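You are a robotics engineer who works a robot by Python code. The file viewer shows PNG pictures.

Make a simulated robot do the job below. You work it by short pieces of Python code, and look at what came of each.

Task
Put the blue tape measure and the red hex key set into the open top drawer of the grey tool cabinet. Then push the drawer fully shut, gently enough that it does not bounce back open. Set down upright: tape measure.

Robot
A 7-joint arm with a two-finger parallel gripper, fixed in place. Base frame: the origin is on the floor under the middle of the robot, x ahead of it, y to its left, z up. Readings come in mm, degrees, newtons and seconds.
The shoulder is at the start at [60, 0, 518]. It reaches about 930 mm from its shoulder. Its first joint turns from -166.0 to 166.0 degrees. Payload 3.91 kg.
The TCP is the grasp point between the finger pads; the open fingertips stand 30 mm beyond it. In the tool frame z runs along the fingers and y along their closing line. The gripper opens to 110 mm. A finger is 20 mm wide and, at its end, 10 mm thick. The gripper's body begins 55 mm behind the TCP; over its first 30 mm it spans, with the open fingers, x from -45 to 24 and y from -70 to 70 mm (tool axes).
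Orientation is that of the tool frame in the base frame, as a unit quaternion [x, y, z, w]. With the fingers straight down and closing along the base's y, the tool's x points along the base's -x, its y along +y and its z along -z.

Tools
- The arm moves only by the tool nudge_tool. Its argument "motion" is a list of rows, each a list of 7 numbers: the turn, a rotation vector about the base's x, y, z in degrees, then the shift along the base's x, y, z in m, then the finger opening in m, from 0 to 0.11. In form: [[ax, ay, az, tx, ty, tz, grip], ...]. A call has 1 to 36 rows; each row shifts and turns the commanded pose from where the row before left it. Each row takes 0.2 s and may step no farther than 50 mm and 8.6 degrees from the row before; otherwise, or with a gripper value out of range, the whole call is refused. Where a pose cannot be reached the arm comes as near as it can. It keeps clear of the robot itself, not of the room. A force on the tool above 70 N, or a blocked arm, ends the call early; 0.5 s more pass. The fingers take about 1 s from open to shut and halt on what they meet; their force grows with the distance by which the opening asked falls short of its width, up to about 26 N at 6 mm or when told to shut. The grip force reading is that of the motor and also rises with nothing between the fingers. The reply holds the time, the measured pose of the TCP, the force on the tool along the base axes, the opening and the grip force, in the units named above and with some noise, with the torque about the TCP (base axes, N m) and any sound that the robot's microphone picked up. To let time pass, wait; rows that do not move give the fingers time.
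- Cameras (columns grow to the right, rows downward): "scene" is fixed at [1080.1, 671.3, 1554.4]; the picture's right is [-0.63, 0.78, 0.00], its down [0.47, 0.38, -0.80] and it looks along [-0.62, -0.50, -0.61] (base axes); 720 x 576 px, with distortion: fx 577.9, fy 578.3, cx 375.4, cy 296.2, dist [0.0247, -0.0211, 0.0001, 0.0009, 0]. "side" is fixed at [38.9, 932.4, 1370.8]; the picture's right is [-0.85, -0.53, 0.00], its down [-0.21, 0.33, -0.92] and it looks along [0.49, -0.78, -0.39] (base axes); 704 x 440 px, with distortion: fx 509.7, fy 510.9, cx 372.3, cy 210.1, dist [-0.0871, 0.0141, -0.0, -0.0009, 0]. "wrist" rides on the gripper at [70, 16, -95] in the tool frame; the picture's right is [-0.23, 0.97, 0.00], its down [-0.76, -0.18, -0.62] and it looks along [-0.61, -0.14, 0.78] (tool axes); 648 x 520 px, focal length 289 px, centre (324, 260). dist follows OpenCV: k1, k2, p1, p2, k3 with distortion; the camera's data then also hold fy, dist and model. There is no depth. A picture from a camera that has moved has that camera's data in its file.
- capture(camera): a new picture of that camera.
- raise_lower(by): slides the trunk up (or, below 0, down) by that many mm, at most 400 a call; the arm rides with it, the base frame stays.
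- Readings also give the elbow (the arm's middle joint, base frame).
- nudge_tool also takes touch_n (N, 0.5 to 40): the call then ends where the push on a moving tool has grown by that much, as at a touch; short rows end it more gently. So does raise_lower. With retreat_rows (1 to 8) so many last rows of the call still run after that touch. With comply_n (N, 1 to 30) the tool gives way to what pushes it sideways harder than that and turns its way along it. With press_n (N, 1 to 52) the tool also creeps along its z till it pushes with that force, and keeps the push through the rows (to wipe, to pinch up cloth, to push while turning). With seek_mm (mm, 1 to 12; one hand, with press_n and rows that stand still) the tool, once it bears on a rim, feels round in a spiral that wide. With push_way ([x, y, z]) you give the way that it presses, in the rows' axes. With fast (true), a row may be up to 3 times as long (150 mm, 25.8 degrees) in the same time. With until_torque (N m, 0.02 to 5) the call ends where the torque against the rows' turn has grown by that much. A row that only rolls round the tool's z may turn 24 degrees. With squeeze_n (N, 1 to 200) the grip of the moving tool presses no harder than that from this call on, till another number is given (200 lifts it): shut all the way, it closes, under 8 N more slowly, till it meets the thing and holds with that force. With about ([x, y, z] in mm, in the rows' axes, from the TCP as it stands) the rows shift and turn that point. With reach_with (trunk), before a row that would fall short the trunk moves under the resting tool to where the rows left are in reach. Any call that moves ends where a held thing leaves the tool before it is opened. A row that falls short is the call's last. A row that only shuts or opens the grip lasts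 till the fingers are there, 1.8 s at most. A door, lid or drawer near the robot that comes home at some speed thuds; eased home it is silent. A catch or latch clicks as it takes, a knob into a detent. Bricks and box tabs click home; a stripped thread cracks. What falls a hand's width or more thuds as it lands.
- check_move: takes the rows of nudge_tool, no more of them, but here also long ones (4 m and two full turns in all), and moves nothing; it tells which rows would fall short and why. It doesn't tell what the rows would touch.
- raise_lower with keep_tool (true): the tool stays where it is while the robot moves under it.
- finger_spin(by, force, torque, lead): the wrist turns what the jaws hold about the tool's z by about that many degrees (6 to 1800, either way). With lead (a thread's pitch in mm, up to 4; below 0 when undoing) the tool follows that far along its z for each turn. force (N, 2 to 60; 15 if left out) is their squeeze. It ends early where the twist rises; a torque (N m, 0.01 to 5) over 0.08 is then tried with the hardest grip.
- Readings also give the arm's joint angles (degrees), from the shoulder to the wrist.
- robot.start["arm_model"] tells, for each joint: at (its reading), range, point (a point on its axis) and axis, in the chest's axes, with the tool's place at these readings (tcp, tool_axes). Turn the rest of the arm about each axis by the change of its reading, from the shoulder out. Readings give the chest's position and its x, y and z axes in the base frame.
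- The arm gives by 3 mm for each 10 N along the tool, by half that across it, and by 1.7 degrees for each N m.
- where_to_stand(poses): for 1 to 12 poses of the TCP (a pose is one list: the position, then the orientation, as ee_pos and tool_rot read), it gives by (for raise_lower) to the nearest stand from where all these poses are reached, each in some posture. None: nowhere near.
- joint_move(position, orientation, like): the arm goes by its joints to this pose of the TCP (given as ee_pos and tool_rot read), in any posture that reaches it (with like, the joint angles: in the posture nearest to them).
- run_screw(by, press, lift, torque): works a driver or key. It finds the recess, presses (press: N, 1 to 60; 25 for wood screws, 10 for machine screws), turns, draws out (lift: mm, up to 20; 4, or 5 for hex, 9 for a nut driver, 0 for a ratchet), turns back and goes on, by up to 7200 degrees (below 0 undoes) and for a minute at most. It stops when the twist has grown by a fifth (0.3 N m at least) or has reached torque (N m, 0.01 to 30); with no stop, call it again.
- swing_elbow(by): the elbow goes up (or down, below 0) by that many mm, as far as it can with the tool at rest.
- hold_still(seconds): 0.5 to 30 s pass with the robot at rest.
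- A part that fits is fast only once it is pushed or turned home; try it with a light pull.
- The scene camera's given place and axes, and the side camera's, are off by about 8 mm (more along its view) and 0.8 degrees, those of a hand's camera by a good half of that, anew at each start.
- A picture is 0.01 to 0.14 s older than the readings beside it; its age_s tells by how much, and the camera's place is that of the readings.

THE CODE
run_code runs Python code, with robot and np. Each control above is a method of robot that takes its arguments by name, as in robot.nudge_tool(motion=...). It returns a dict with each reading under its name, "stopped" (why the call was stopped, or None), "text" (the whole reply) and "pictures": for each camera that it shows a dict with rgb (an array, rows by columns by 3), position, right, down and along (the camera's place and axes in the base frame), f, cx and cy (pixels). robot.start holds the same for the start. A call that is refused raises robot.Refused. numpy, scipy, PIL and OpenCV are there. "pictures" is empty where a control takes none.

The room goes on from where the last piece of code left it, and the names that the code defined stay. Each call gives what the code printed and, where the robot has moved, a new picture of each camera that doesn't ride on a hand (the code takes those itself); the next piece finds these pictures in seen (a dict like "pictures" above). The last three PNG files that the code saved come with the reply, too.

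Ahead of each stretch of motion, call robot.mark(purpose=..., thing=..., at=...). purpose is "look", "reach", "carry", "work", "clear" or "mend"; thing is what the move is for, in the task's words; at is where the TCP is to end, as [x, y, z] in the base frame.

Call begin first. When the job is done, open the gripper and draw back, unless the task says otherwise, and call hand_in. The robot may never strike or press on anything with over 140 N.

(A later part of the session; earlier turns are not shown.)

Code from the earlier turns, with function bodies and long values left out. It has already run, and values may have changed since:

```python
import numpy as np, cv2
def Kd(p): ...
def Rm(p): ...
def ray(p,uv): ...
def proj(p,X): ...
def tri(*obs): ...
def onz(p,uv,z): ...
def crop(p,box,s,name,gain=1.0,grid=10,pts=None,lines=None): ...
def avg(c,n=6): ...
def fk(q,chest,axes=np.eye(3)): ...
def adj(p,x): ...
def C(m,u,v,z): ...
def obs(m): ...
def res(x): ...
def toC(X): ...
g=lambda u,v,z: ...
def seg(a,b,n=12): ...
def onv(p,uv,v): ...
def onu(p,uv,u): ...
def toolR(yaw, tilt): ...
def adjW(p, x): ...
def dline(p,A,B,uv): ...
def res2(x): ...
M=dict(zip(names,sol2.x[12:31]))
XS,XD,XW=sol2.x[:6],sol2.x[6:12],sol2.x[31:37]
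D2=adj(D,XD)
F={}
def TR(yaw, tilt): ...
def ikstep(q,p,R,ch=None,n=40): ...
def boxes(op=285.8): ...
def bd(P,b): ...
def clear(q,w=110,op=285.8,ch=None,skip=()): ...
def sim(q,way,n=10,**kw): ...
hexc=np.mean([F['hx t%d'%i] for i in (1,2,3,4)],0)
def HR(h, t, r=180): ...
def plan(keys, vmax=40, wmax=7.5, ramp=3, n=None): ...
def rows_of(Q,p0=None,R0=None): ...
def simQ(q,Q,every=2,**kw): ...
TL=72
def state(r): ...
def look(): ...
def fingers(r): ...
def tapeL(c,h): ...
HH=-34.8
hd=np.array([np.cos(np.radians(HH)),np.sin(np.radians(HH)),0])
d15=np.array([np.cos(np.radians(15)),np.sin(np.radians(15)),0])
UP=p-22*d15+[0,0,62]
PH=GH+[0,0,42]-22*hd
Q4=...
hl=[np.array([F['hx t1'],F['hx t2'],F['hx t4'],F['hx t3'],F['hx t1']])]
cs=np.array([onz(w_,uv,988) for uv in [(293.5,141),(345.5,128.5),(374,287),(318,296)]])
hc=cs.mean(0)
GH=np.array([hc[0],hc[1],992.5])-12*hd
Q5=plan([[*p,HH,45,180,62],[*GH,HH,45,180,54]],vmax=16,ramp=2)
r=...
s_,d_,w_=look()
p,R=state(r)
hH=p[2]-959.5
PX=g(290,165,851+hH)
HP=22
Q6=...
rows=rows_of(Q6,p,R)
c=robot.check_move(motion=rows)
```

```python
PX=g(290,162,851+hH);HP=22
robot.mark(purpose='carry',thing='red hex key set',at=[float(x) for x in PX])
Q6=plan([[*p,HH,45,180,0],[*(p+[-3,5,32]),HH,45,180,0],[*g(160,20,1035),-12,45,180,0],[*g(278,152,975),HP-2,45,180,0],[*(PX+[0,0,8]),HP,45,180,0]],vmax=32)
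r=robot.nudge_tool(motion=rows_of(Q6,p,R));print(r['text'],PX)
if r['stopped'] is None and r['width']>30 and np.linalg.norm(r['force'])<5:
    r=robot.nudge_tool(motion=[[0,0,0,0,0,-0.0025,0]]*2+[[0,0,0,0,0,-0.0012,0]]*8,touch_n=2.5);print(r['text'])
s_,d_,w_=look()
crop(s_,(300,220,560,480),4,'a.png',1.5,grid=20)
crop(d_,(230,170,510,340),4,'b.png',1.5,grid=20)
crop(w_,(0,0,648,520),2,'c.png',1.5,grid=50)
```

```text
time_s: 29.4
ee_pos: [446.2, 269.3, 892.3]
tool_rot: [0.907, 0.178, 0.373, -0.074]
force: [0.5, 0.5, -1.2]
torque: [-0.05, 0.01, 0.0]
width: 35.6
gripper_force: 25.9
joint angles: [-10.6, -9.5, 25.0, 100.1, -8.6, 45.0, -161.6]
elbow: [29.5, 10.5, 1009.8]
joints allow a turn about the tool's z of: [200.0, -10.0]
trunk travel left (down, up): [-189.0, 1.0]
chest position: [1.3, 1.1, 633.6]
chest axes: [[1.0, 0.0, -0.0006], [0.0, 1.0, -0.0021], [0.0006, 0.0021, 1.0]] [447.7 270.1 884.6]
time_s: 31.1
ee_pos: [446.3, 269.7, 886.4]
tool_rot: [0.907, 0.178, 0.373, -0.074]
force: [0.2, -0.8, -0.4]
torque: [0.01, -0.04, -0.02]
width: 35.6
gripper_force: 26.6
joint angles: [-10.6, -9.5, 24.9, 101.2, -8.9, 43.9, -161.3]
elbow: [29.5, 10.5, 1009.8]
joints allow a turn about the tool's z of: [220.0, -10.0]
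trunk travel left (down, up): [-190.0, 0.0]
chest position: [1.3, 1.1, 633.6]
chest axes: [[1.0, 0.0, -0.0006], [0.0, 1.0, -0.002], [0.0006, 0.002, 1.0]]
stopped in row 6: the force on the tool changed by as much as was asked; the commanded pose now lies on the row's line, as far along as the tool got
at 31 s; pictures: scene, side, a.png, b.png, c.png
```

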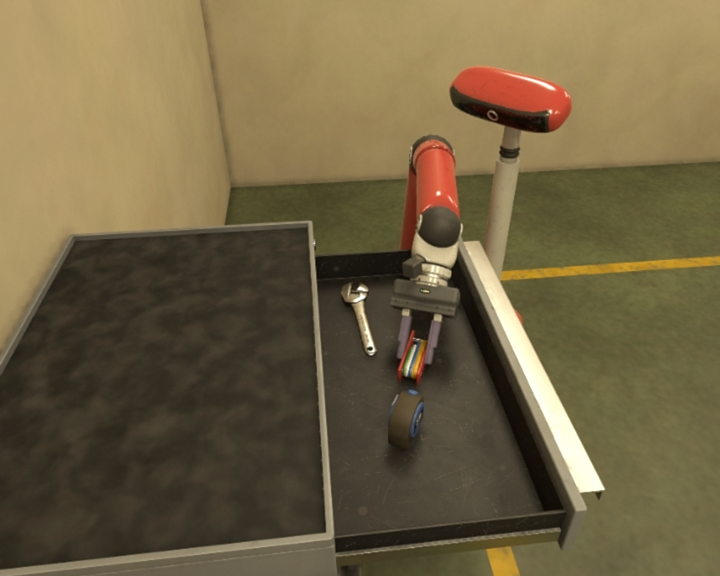

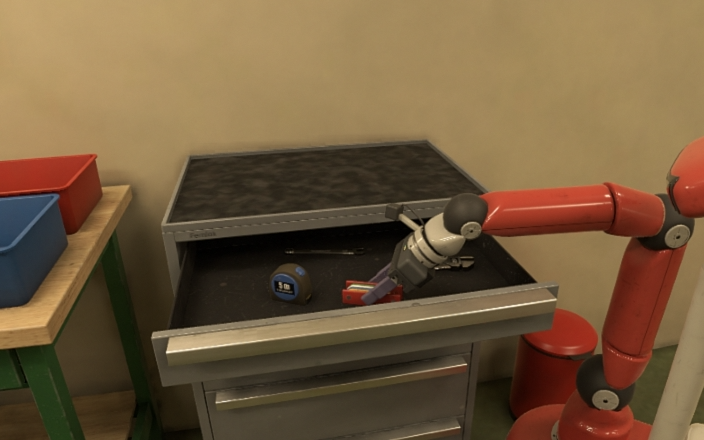

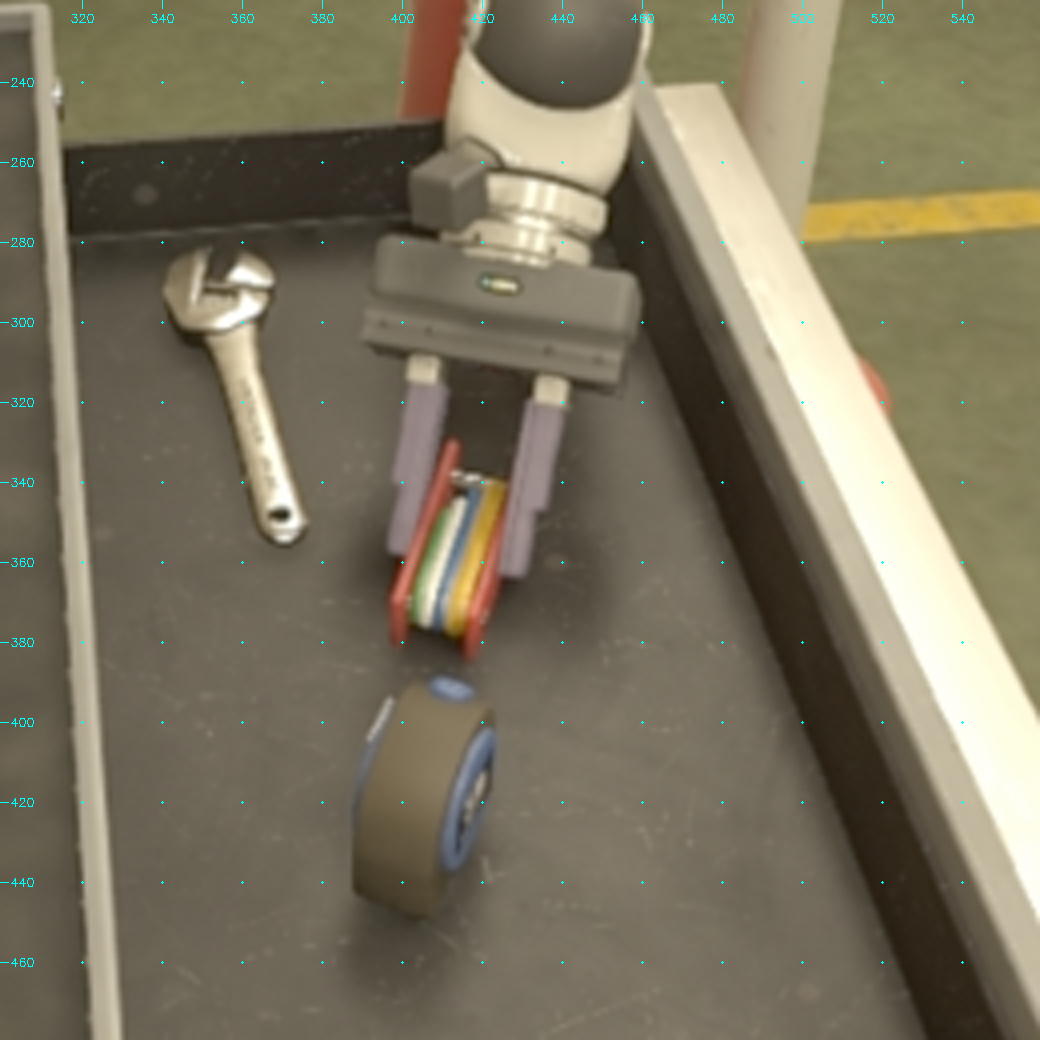

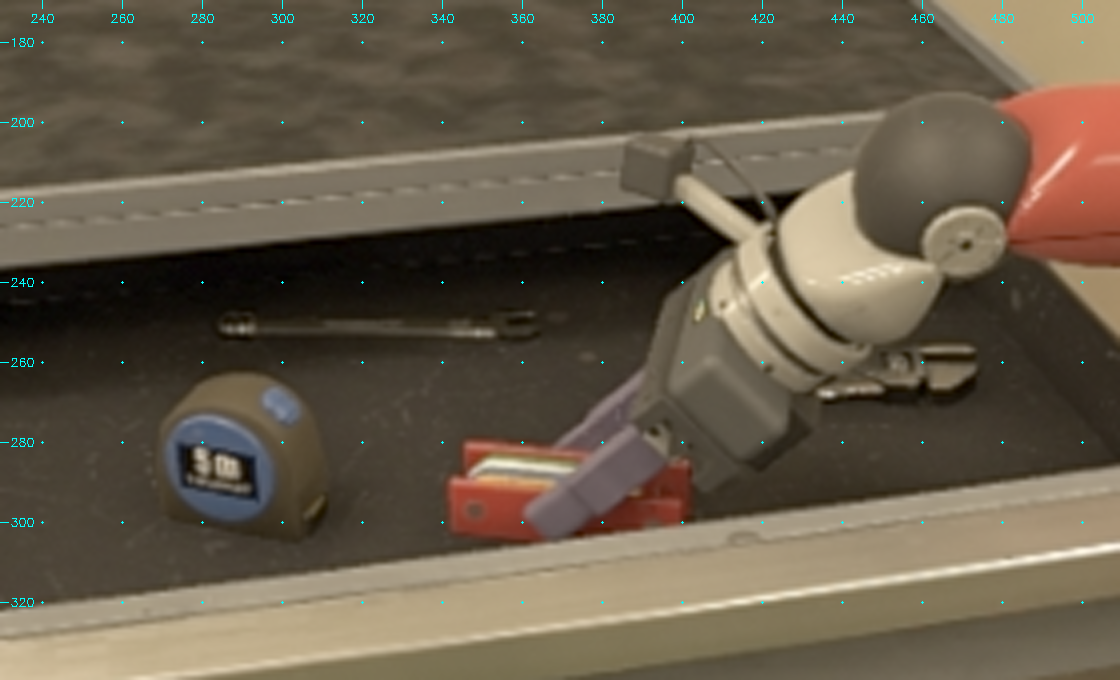

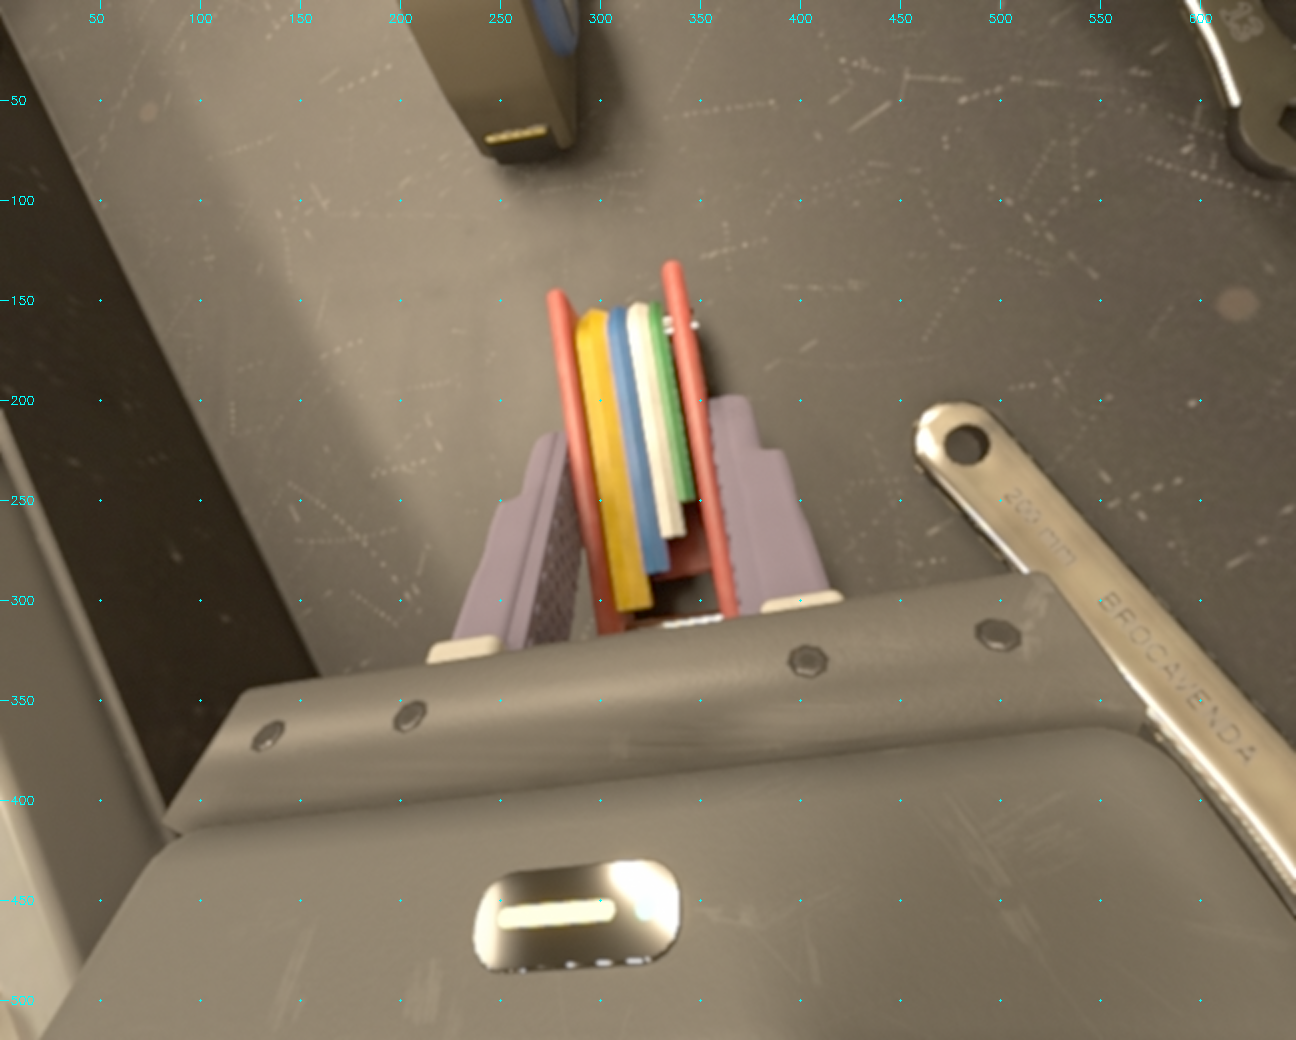

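```python
p,R=state(r)
robot.mark(purpose='clear',thing='red hex key set',at=[float(x) for x in p])
r=robot.nudge_tool(motion=[[0,0,0,0,0,0,0.056]]);print(r['text'])
p,R=state(r)
s_,d_,w_=look()
crop(D2,(180,330,500,440),4,'a.png',1.5,grid=20)
crop(w_,(0,0,648,520),2,'c.png',1.5,grid=50)
print(onu(D2,(215,402.5),M['hl']),onu(D2,(467,363.5),M['hr']))
HU,TU=5,52;UU=300
T=HR(HU,TU).as_matrix();cor=np.array([[x,y,30] for x in(-10,10) for y in(-10,10)])@T.T
print(toC(cor+g(0,0,0)))
P0=g(UU,374,926)
Q7=plan([[*p,HP,45,180,56],[*(p+[-4,-2,45]),HP,45,180,56],[*g(288,225,985),18,47,180,36],[*g(295,335,985),9,50,180,6],[*g(UU,372,955),HU,TU,180,0],[*P0,HU,TU,180,0]],vmax=32)
q=simQ(r['joint angles'],Q7,every=1)
Q8=plan([[*P0,HU,TU,180,0],[*g(UU,58,926),HU,TU,180,0]],vmax=45,ramp=1)
for k in Q8:
    q,e=ikstep(q,k[:3],HR(*k[3:6]));print(k.round(),q.round(),clear(q,0,op=toC(k[:3])[1]-26-49))
print(robot.check_move(motion=rows_of(Q7,p,R)+rows_of(Q8))['text'])
```

```text
time_s: 31.6
ee_pos: [445.9, 270.1, 886.8]
tool_rot: [0.907, 0.178, 0.374, -0.073]
force: [0.2, 0.7, 0.1]
mean force: [0.44, 0.03, -0.43]
torque: [0.02, -0.01, 0.02]
width: 55.7
gripper_force: 0.0
joint angles: [-10.6, -9.5, 25.0, 101.1, -9.0, 44.0, -161.2]
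elbow: [29.5, 10.5, 1009.8]
joints allow a turn about the tool's z of: [220.0, -10.0]
trunk travel left (down, up): [-190.0, 0.0]
chest position: [1.2, 1.1, 633.6]
chest axes: [[1.0, 0.0, -0.0005], [0.0, 1.0, -0.002], [0.0005, 0.002, 1.0]]
[626.7  41.7 560.4] [ 44.   34.3 554.6]
[[ 19.8  -3.5 -26.3]
 [  7.  -18.9 -26.3]
 [ 29.3 -11.4 -10.6]
 [ 16.5 -26.8 -10.6]]
0 [446. 270. 887.  22.  45. 180.  56.] [ -11.   -9.   26.  101.  -10.   44. -160.] e0.1 upper:147floor fore:70front wrist:57front body:16front cam:125front fing:8floor
1 [446. 269. 894.  22.  45. 180.  56.] [ -11.   -9.   25.  100.  -10.   45. -161.] e0.1 upper:147floor fore:75front wrist:60front body:20front cam:129front fing:15floor
2 [445. 268. 909.  22.  45. 180.  56.] [ -11.   -9.   25.   97.   -9.   48. -161.] e0.0 upper:147floor fore:83front wrist:67front body:24front cam:138front fing:22wrench
3 [442. 268. 930.  22.  45. 180.  56.] [ -11.   -9.   25.   93.   -9.   51. -162.] e0.0 upper:146floor fore:94front wrist:78front body:30front cam:151front fing:41wrench
4 [433. 277. 956.  21.  45. 180.  52.] [ -11.   -8.   27.   89.  -11.   56. -159.] e0.0 upper:145floor fore:105front wrist:87front body:37front cam:161front fing:70wrench
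5 [419. 293. 975.  20.  46. 180.  45.] [ -11.   -7.   31.   85.  -15.   60. -154.] e0.0 upper:142floor fore:111front wrist:91front body:51front cam:164front fing:64front
6 [401. 314. 985.  18.  47. 180.  36.] [ -12.   -6.   36.   82.  -21.   63. -146.] e0.0 upper:139sideR fore:113front wrist:90front body:60front cam:160front fing:49front
7 [382. 336. 985.  16.  48. 180.  27.] [ -13.   -5.   41.   81.  -28.   66. -137.] e0.0 upper:134sideR fore:111front wrist:87front body:59front cam:152front fing:32front
8 [362. 357. 985.  13.  48. 180.  19.] [ -15.   -2.   47.   79.  -35.   70. -129.] e0.0 upper:124sideR fore:108front wrist:89front body:58front cam:149front fing:28front
9 [343. 379. 985.  11.  49. 180.  11.] [ -19.    1.   52.   77.  -43.   76. -120.] e0.1 upper:108sideR fore:104front wrist:90hand body:57front cam:149front fing:28front
10 [325. 402. 984.   8.  50. 180.   5.] [ -25.    7.   56.   74.  -53.   84. -112.] e0.1 upper:85front fore:86front wrist:97hand body:57hand cam:150hand fing:30hand
11 [311. 421. 968.   6.  52. 180.   1.] [ -31.   10.   57.   74.  -59.   88. -104.] e0.0 upper:66front fore:68front wrist:96hand body:45hand cam:138hand fing:17hand
12 [306. 427. 948.   5.  52. 180.   0.] [ -31.   11.   57.   78.  -60.   88. -100.] e0.0 upper:64front fore:64front wrist:87hand body:36hand cam:121hand fing:13hand
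13 [305. 427. 933.   5.  52. 180.   0.] [-31.  10.  57.  80. -60.  86. -98.] e0.0 upper:66front fore:63front wrist:78hand body:31hand cam:108hand fing:11hand
14 [305. 427. 926.   5.  52. 180.   0.] [-30.  10.  57.  82. -60.  85. -97.] e0.0 upper:68front fore:62front wrist:74hand body:27hand cam:101hand fing:11hand
[305. 427. 926.   5.  52. 180.   0.] [-30.  10.  57.  82. -60.  85. -97.] {'upper': '69sideR', 'fore': '63front', 'wrist': '63hand', 'body': '18hand', 'cam': '96hand', 'fing': '0hand'}
[319. 413. 926.   5.  52. 180.   0.] [ -26.    7.   56.   84.  -57.   81. -100.] {'upper': '80front', 'fore': '71front', 'wrist': '63hand', 'body': '18hand', 'cam': '96hand', 'fing': '0hand'}
[347. 385. 926.   5.  52. 180.   0.] [ -19.    2.   54.   87.  -52.   74. -105.] {'upper': '101front', 'fore': '86hand', 'wrist': '63hand', 'body': '18hand', 'cam': '96hand', 'fing': '0hand'}
[375. 357. 926.   5.  52. 180.   0.] [ -14.   -2.   51.   90.  -46.   67. -111.] {'upper': '125front', 'fore': '99hand', 'wrist': '63hand', 'body': '18hand', 'cam': '96hand', 'fing': '0hand'}
[403. 329. 926.   5.  52. 180.   0.] [ -10.   -4.   46.   92.  -42.   61. -117.] {'upper': '149front', 'fore': '113hand', 'wrist': '63hand', 'body': '18hand', 'cam': '96hand', 'fing': '0hand'}
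[431. 301. 926.   5.  52. 180.   0.] [  -8.   -6.   42.   93.  -38.   56. -123.] {'upper': '172front', 'fore': '125hand', 'wrist': '63hand', 'body': '18hand', 'cam': '96hand', 'fing': '0hand'}
[458. 273. 926.   5.  52. 180.   0.] [  -6.   -6.   37.   94.  -34.   52. -129.] {'upper': '195front', 'fore': '134hand', 'wrist': '63hand', 'body': '18hand', 'cam': '96hand', 'fing': '0hand'}
[486. 245. 926.   5.  52. 180.   0.] [  -4.   -6.   33.   94.  -31.   49. -135.] {'upper': '216hand', 'fore': '134hand', 'wrist': '63hand', 'body': '18hand', 'cam': '96hand', 'fing': '0hand'}
[514. 217. 926.   5.  52. 180.   0.] [  -3.   -5.   29.   93.  -28.   46. -141.] {'upper': '210wrench', 'fore': '134hand', 'wrist': '63hand', 'body': '18hand', 'cam': '90rimF', 'fing': '0hand'}
[528. 203. 926.   5.  52. 180.   0.] [  -2.   -4.   28.   93.  -26.   45. -144.] {'upper': '207wrench', 'fore': '134hand', 'wrist': '63hand', 'body': '18hand', 'cam': '76rimF', 'fing': '0hand'}
every row is in reach
at 32 s; pictures: scene, side, a.png, c.png
```

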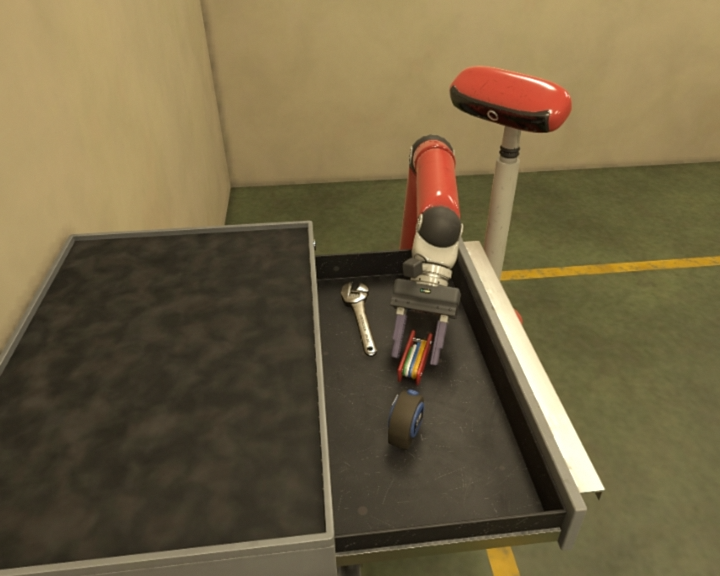

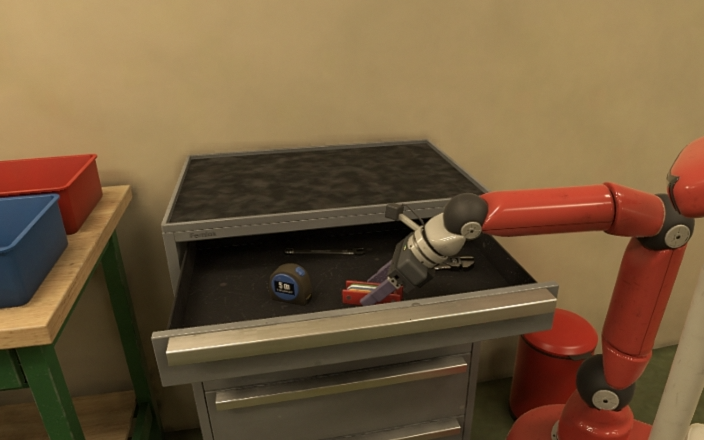

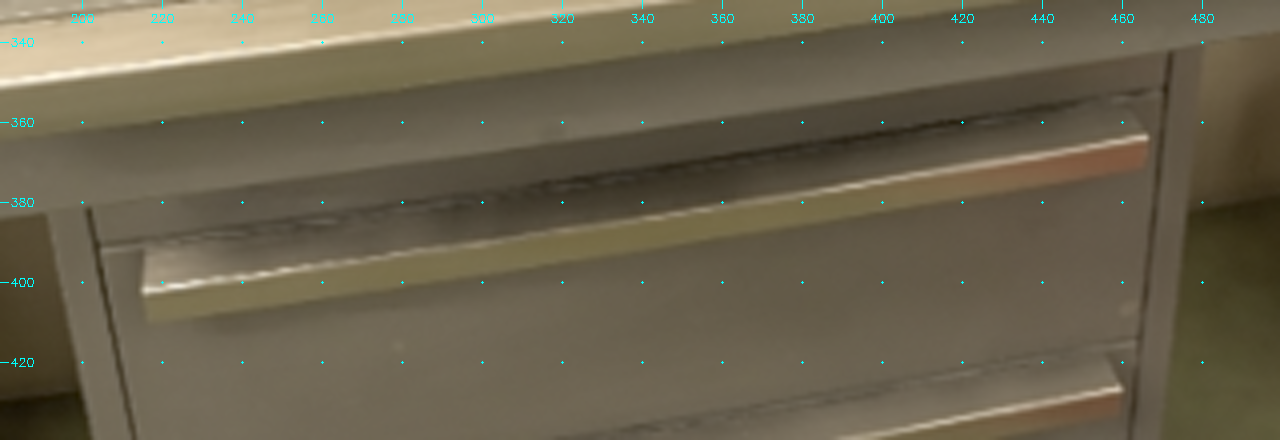

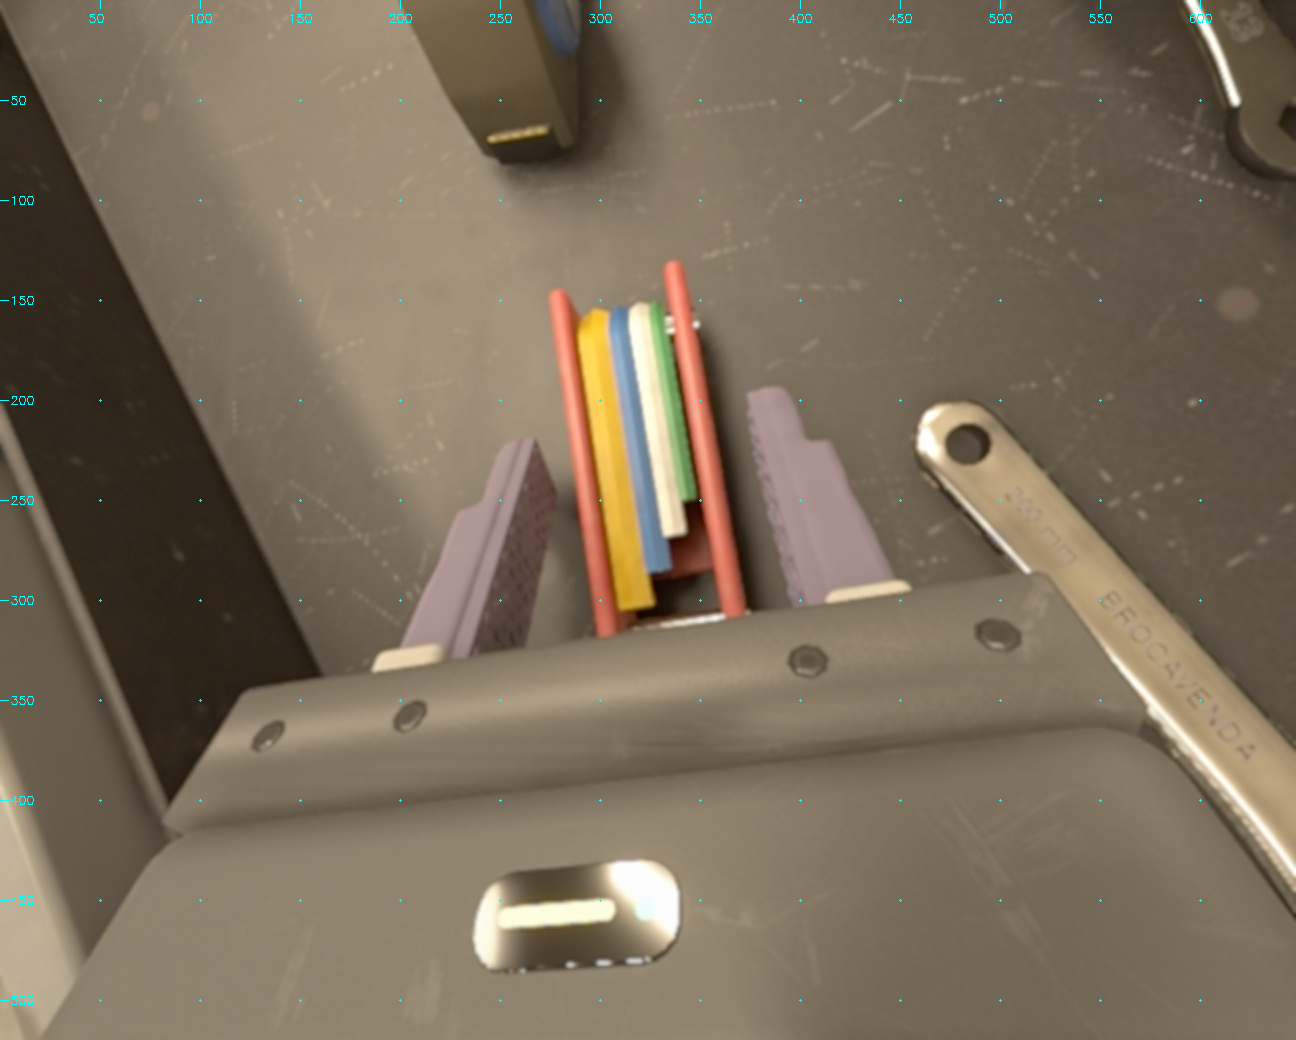

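```python
robot.mark(purpose='reach',thing='top drawer',at=[float(x) for x in P0])
r=robot.nudge_tool(motion=rows_of(Q7,p,R));print(r['text'],P0,toC(r['ee_pos']))
s_,d_,w_=look()
hl=[seg(g(150,M['vh'],z),g(450,M['vh'],z)) for z in (M['hz'],M['hzb'])]
crop(s_,(370,200,700,480),4,'a.png',1.3,grid=20,lines=fingers(r))
crop(d_,(250,170,600,390),4,'b.png',1.5,grid=20)
crop(w_,(0,0,648,520),2,'c.png',1.3,grid=50,lines=[seg(g(250,M['vh'],z),g(600,M['vh'],z)) for z in (M['hz'],M['hzb'])])
```

```text
time_s: 34.8
ee_pos: [305.2, 427.3, 924.1]
tool_rot: [0.898, 0.039, 0.438, -0.02]
force: [0.0, 0.6, 0.1]
torque: [0.0, -0.01, 0.02]
width: 0.0
gripper_force: 20.1
joint angles: [-31.2, 8.6, 54.6, 82.8, -58.5, 83.4, -97.6]
elbow: [111.8, 68.3, 1002.2]
joints allow a turn about the tool's z of: [270.0, -80.0]
trunk travel left (down, up): [-190.0, 0.0]
chest position: [-0.5, 1.9, 634.6]
chest axes: [[1.0, 0.0, -0.0003], [0.0, 1.0, -0.0029], [0.0003, 0.0029, 1.0]] [305.3 427.5 926. ] [299.8 373.9 924.1]
at 35 s; pictures: scene, side, a.png, b.png, c.png
```

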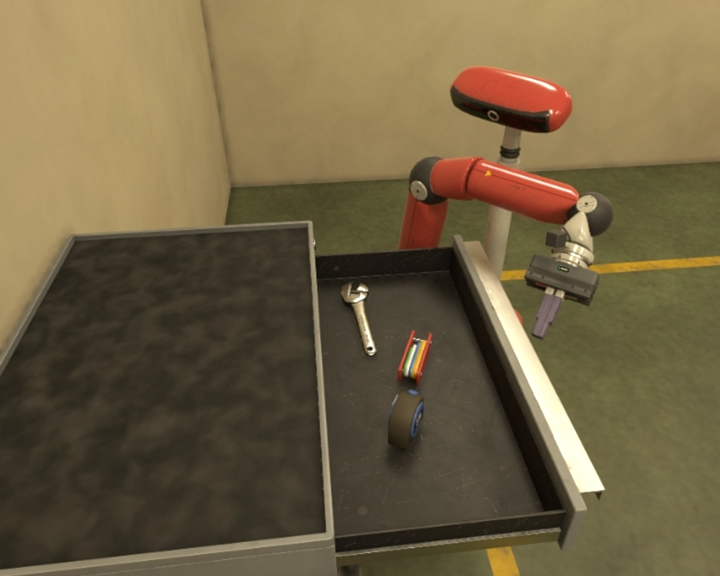

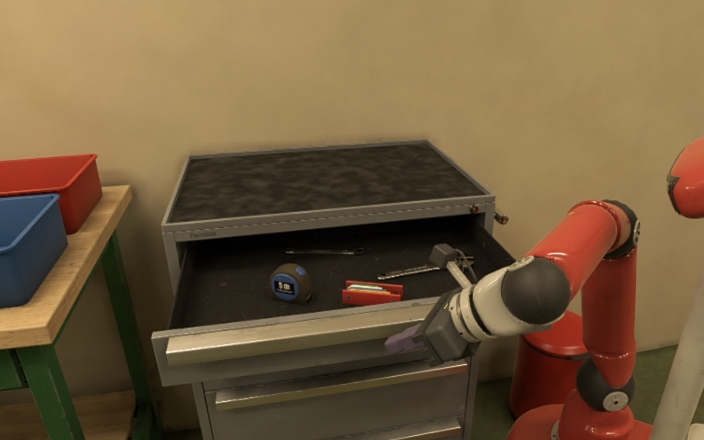

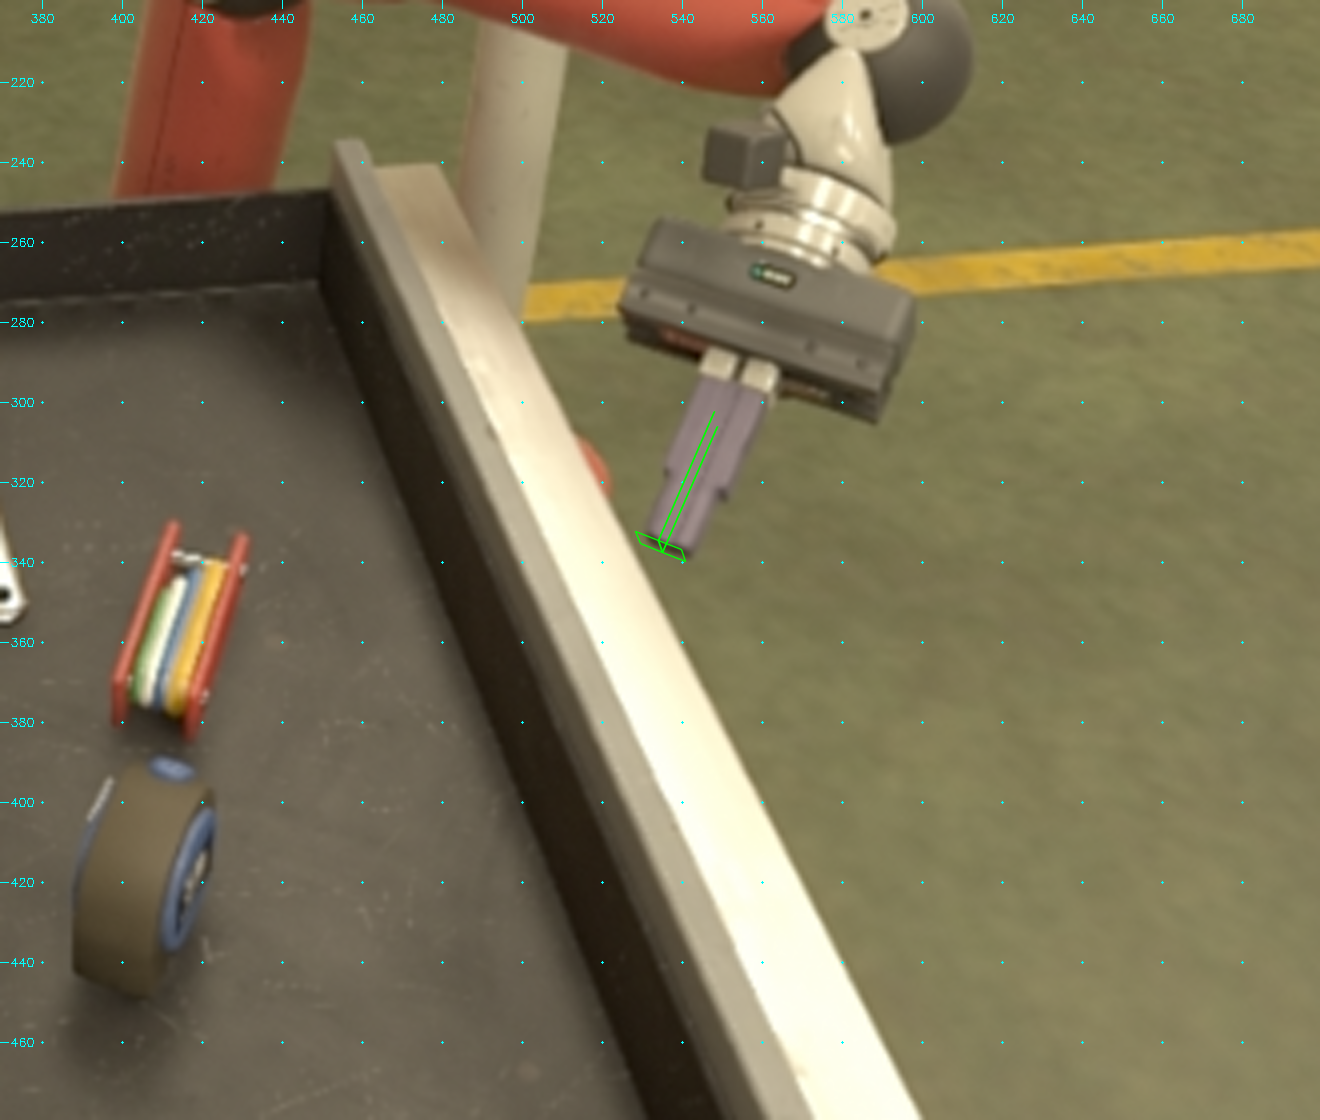

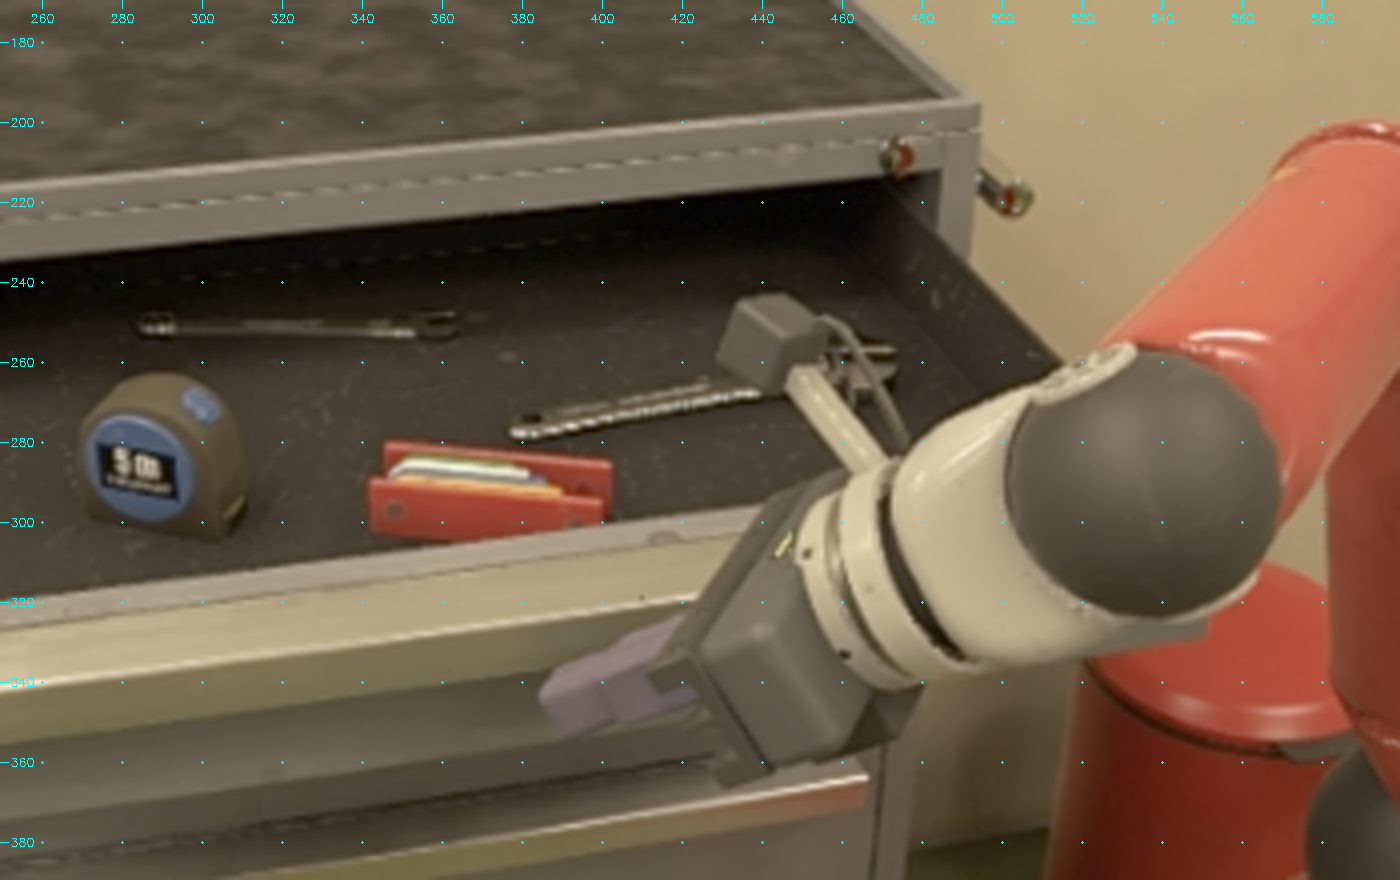

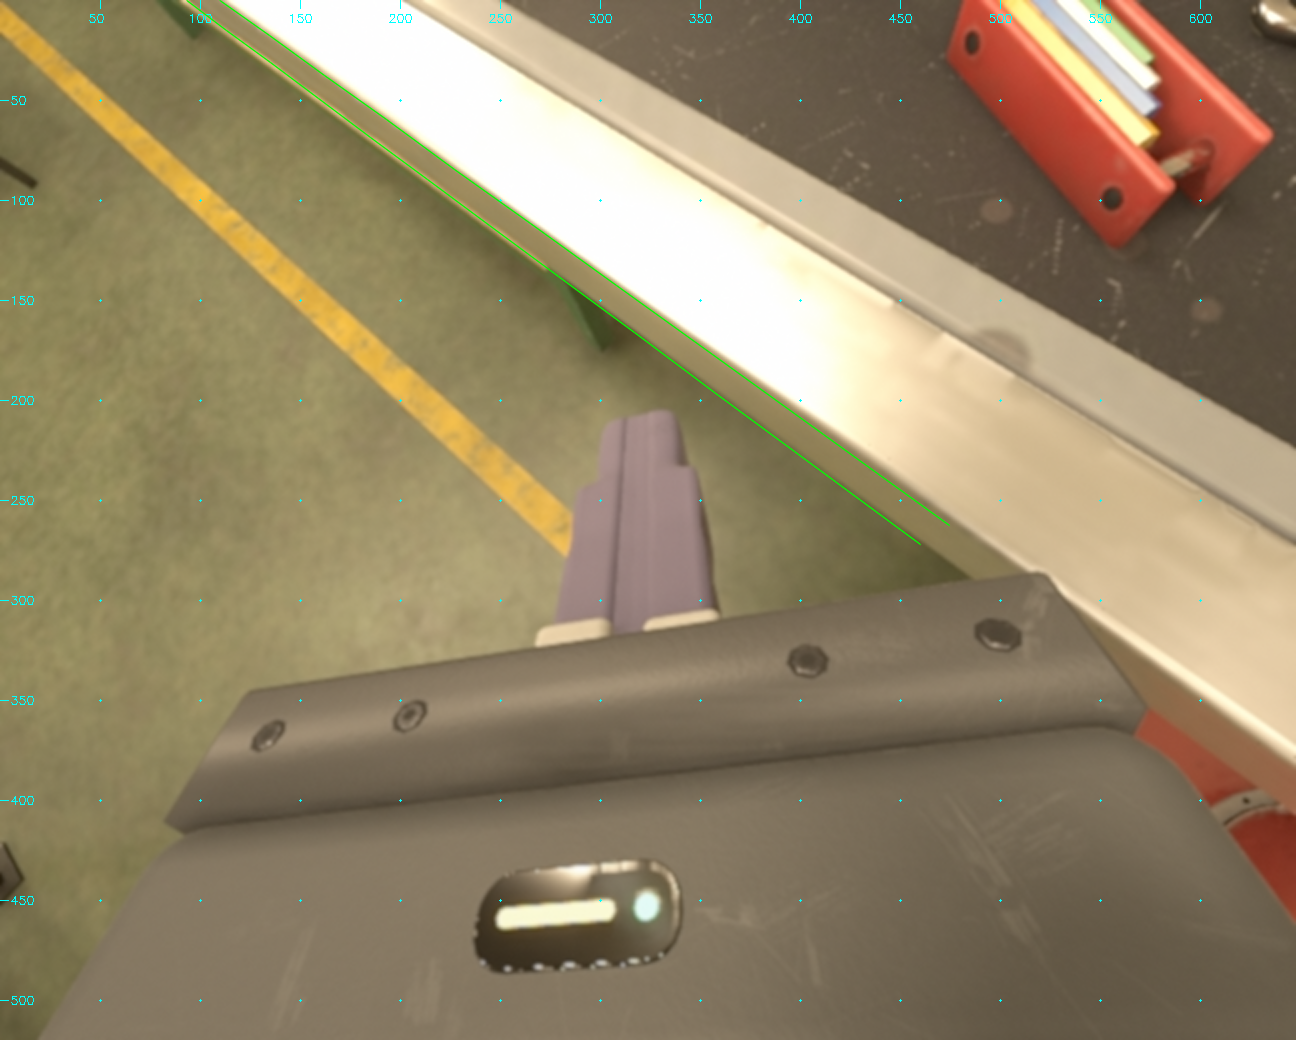

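```python
vin=g(0,-1,0)-g(0,0,0)
END=g(UU,59,926.5)
robot.mark(purpose='work',thing='top drawer',at=[float(x) for x in END])
steps=[4,5,5,5,6,8,10,12]+[14]*11+[12,10,8,6,5,4]
print(sum(steps),len(steps))
rows=[[0,0,0,float(vin[0]*s/1000),float(vin[1]*s/1000),0.0012 if i<2 else 0.0,0] for i,s in enumerate(steps)]
print(robot.check_move(motion=rows)['text'])
r=robot.nudge_tool(motion=rows);print(r['text'],toC(r['ee_pos']))
s_,d_,w_=look()
crop(s_,(280,180,520,576),3,'a.png',1.3,grid=20)
crop(d_,(150,170,520,330),4,'b.png',2.2,grid=20)
crop(w_,(0,0,648,520),2,'c.png',1.3,grid=50)
```

```text
254 25
every row is in reach
time_s: 40.2
ee_pos: [483.6, 248.5, 926.9]
tool_rot: [0.899, 0.04, 0.436, -0.022]
force: [-3.9, 2.1, -1.4]
torque: [0.08, 0.12, 0.06]
width: 0.0
gripper_force: 20.6
joint angles: [-9.7, -5.9, 28.4, 94.1, -30.9, 49.3, -134.6]
elbow: [52.1, 15.3, 1010.3]
joints allow a turn about the tool's z of: [320.0, -40.0]
trunk travel left (down, up): [-190.0, 0.0]
chest position: [-0.6, 1.6, 634.6]
chest axes: [[1.0, 0.0, -0.0002], [0.0, 1.0, -0.0025], [0.0002, 0.0025, 1.0]] [300.2 121.3 926.9]
at 40 s; pictures: scene, side, a.png, b.png, c.png
```

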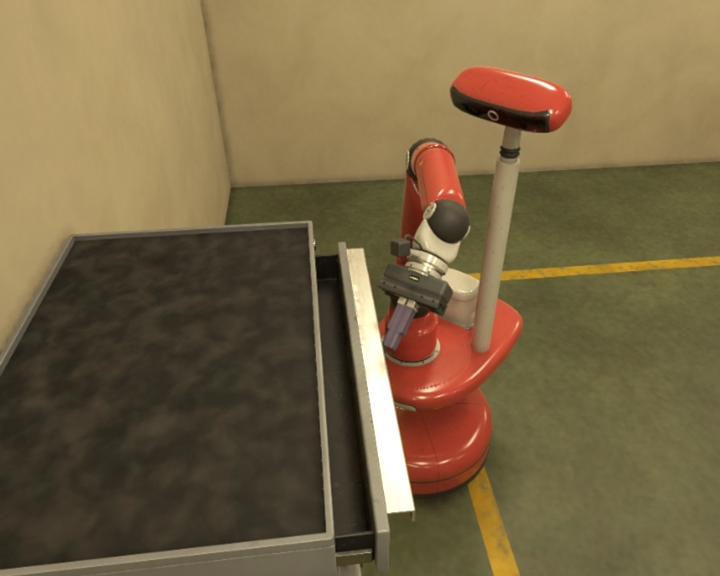

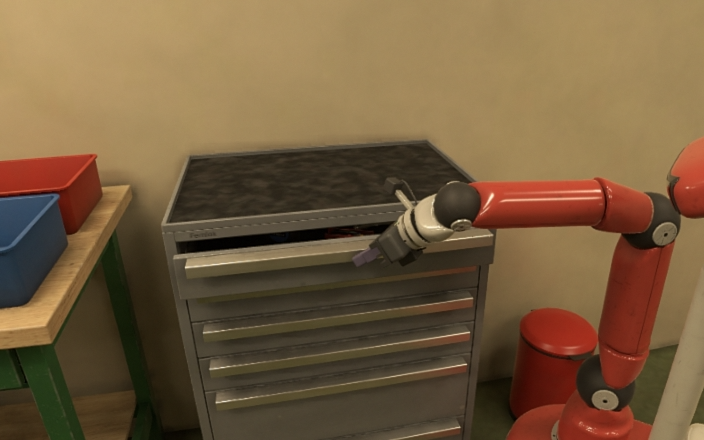

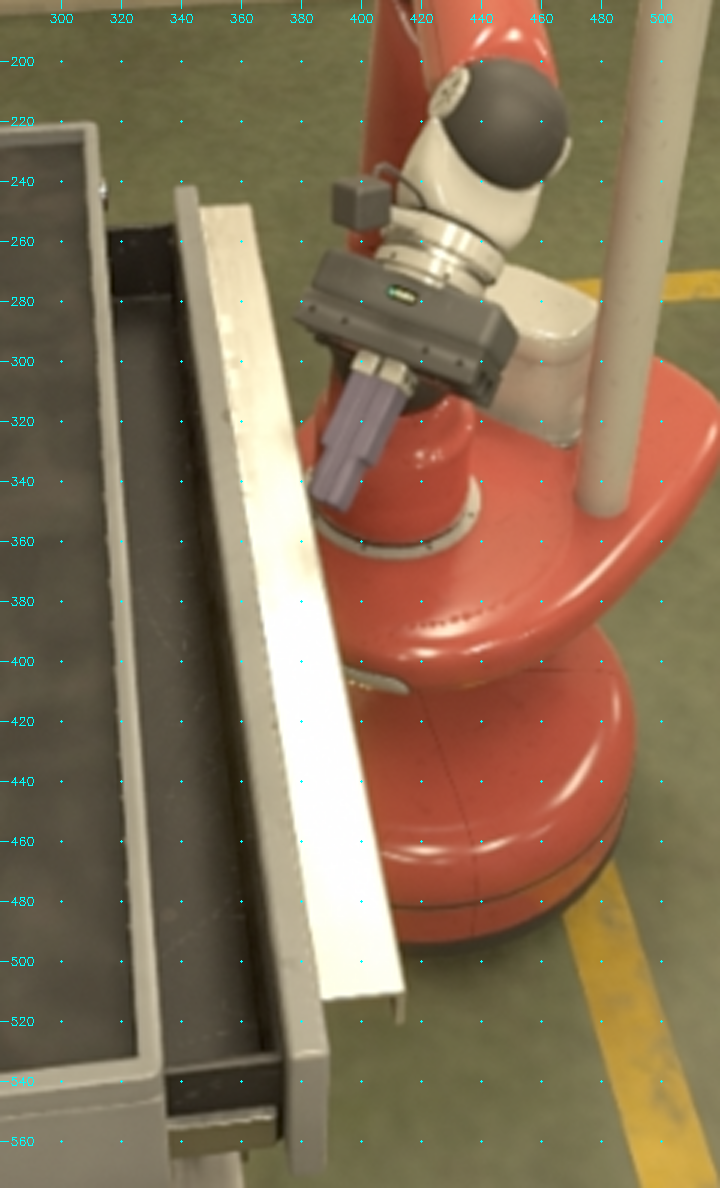

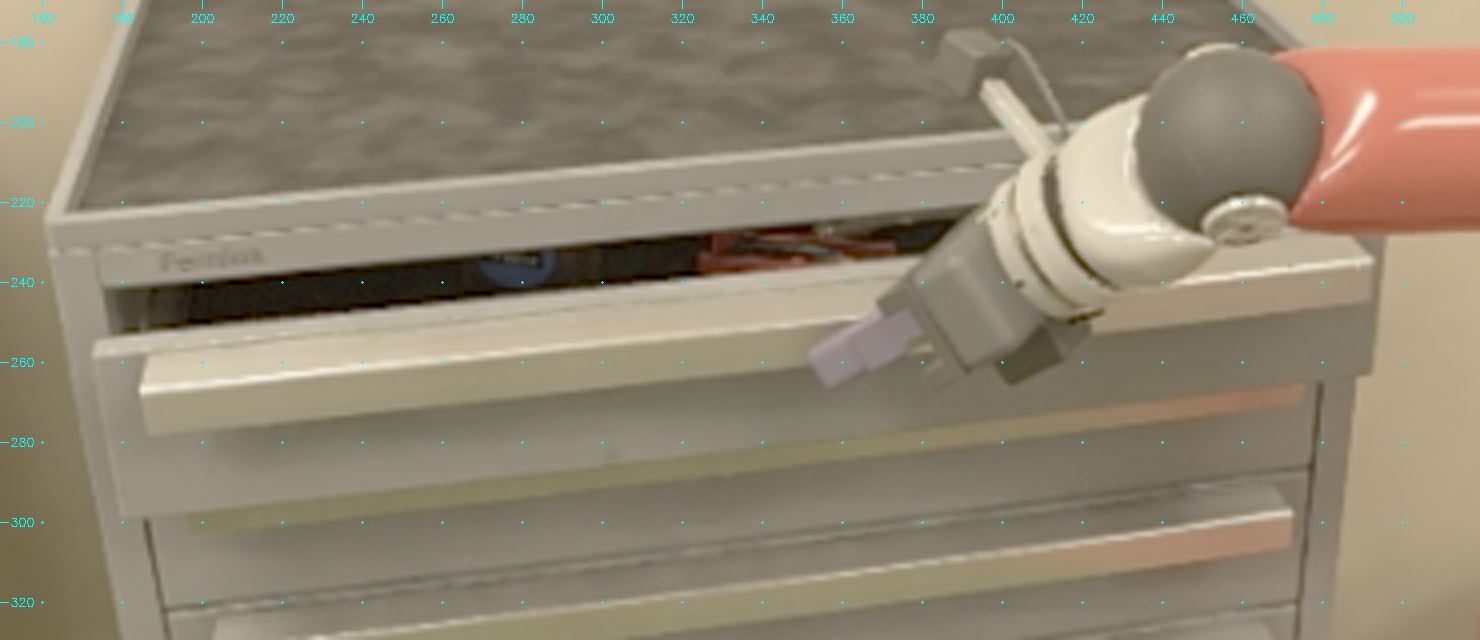

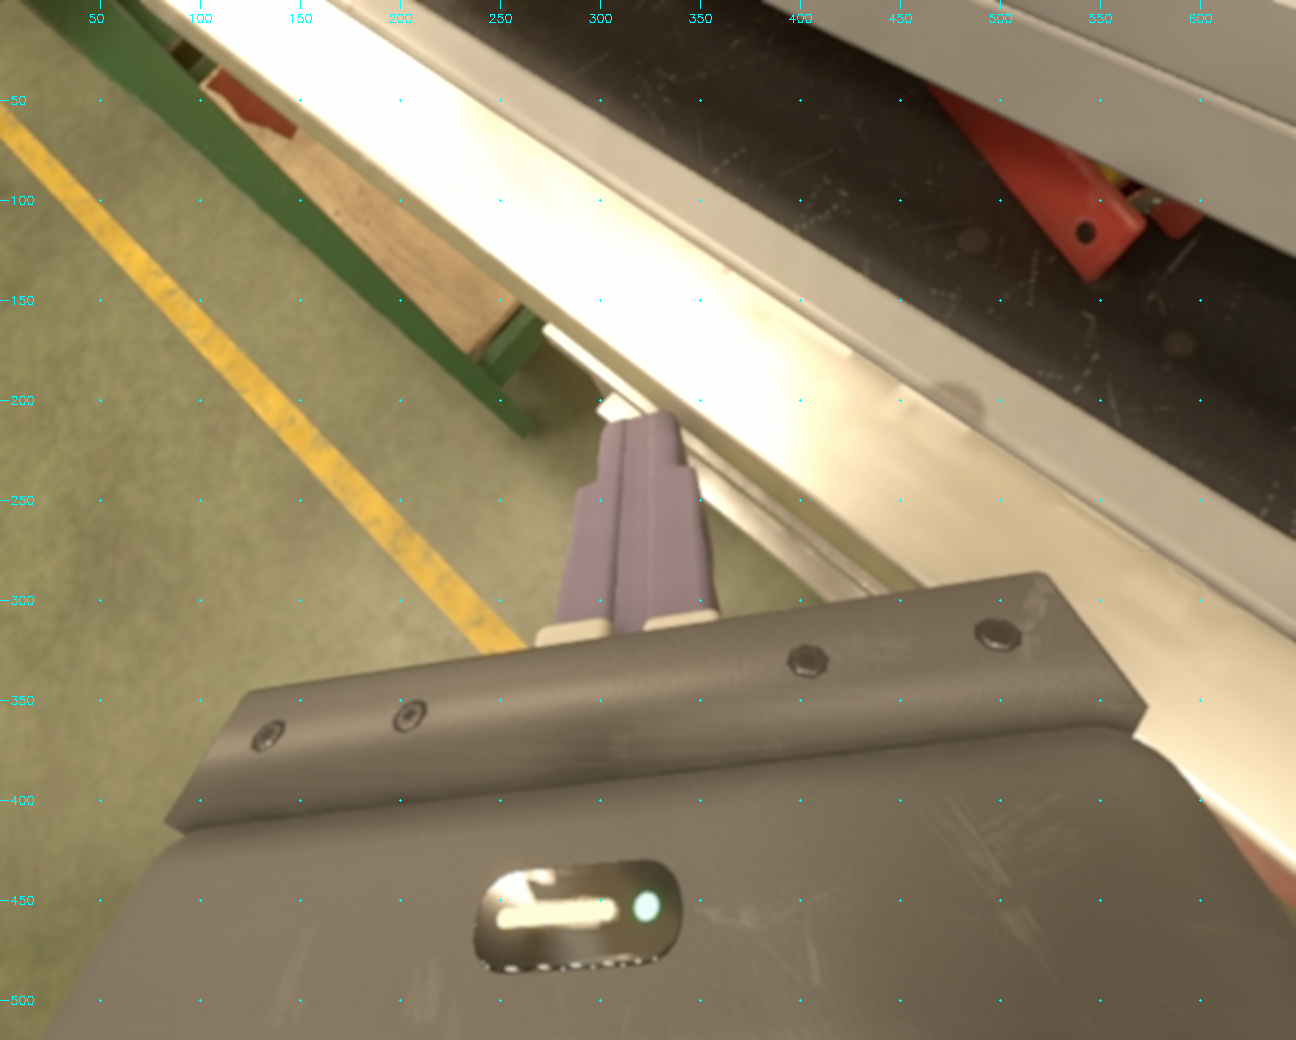

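```python
print('front now',toC(onz(s_,(389,530.5),M['zt'])))
steps=[5]*9+[4,3,3]+[2]*8
rows=[[0,0,0,float(vin[0]*s/1000),float(vin[1]*s/1000),0,0] for s in steps]
r=robot.nudge_tool(motion=rows,touch_n=16);print(r['text'],toC(r['ee_pos']))
s_,d_,w_=look()
crop(s_,(290,470,400,576),9,'a.png',1.3,grid=10,pts=[g(M['hl'],M['vh']-M['vo'],M['hz'])])
crop(d_,(150,170,520,360),4,'b.png',1.6,grid=20)
crop(w_,(0,0,648,520),2,'c.png',1.3,grid=50)
```

```text
front now [651.3  63.9 929.6]
time_s: 44.9
ee_pos: [527.8, 205.3, 927.8]
tool_rot: [0.899, 0.042, 0.435, -0.025]
force: [-5.1, 2.7, 0.3]
torque: [0.03, 0.06, 0.01]
width: 0.0
gripper_force: 20.2
joint angles: [-7.1, -3.9, 22.2, 92.4, -24.4, 45.0, -145.2]
elbow: [67.7, 14.7, 1009.5]
joints allow a turn about the tool's z of: [320.0, -30.0]
trunk travel left (down, up): [-190.0, 0.0]
chest position: [-0.6, 1.5, 634.6]
chest axes: [[1.0, -0.0006, 0.0], [0.0006, 1.0, -0.0025], [0.0, 0.0025, 1.0]]
heard: click
stopped in row 20: the force on the tool changed by as much as was asked; the commanded pose now lies on the row's line, as far along as the tool got [301.1  59.5 927.8]
at 45 s; pictures: scene, side, a.png, b.png, c.png
```

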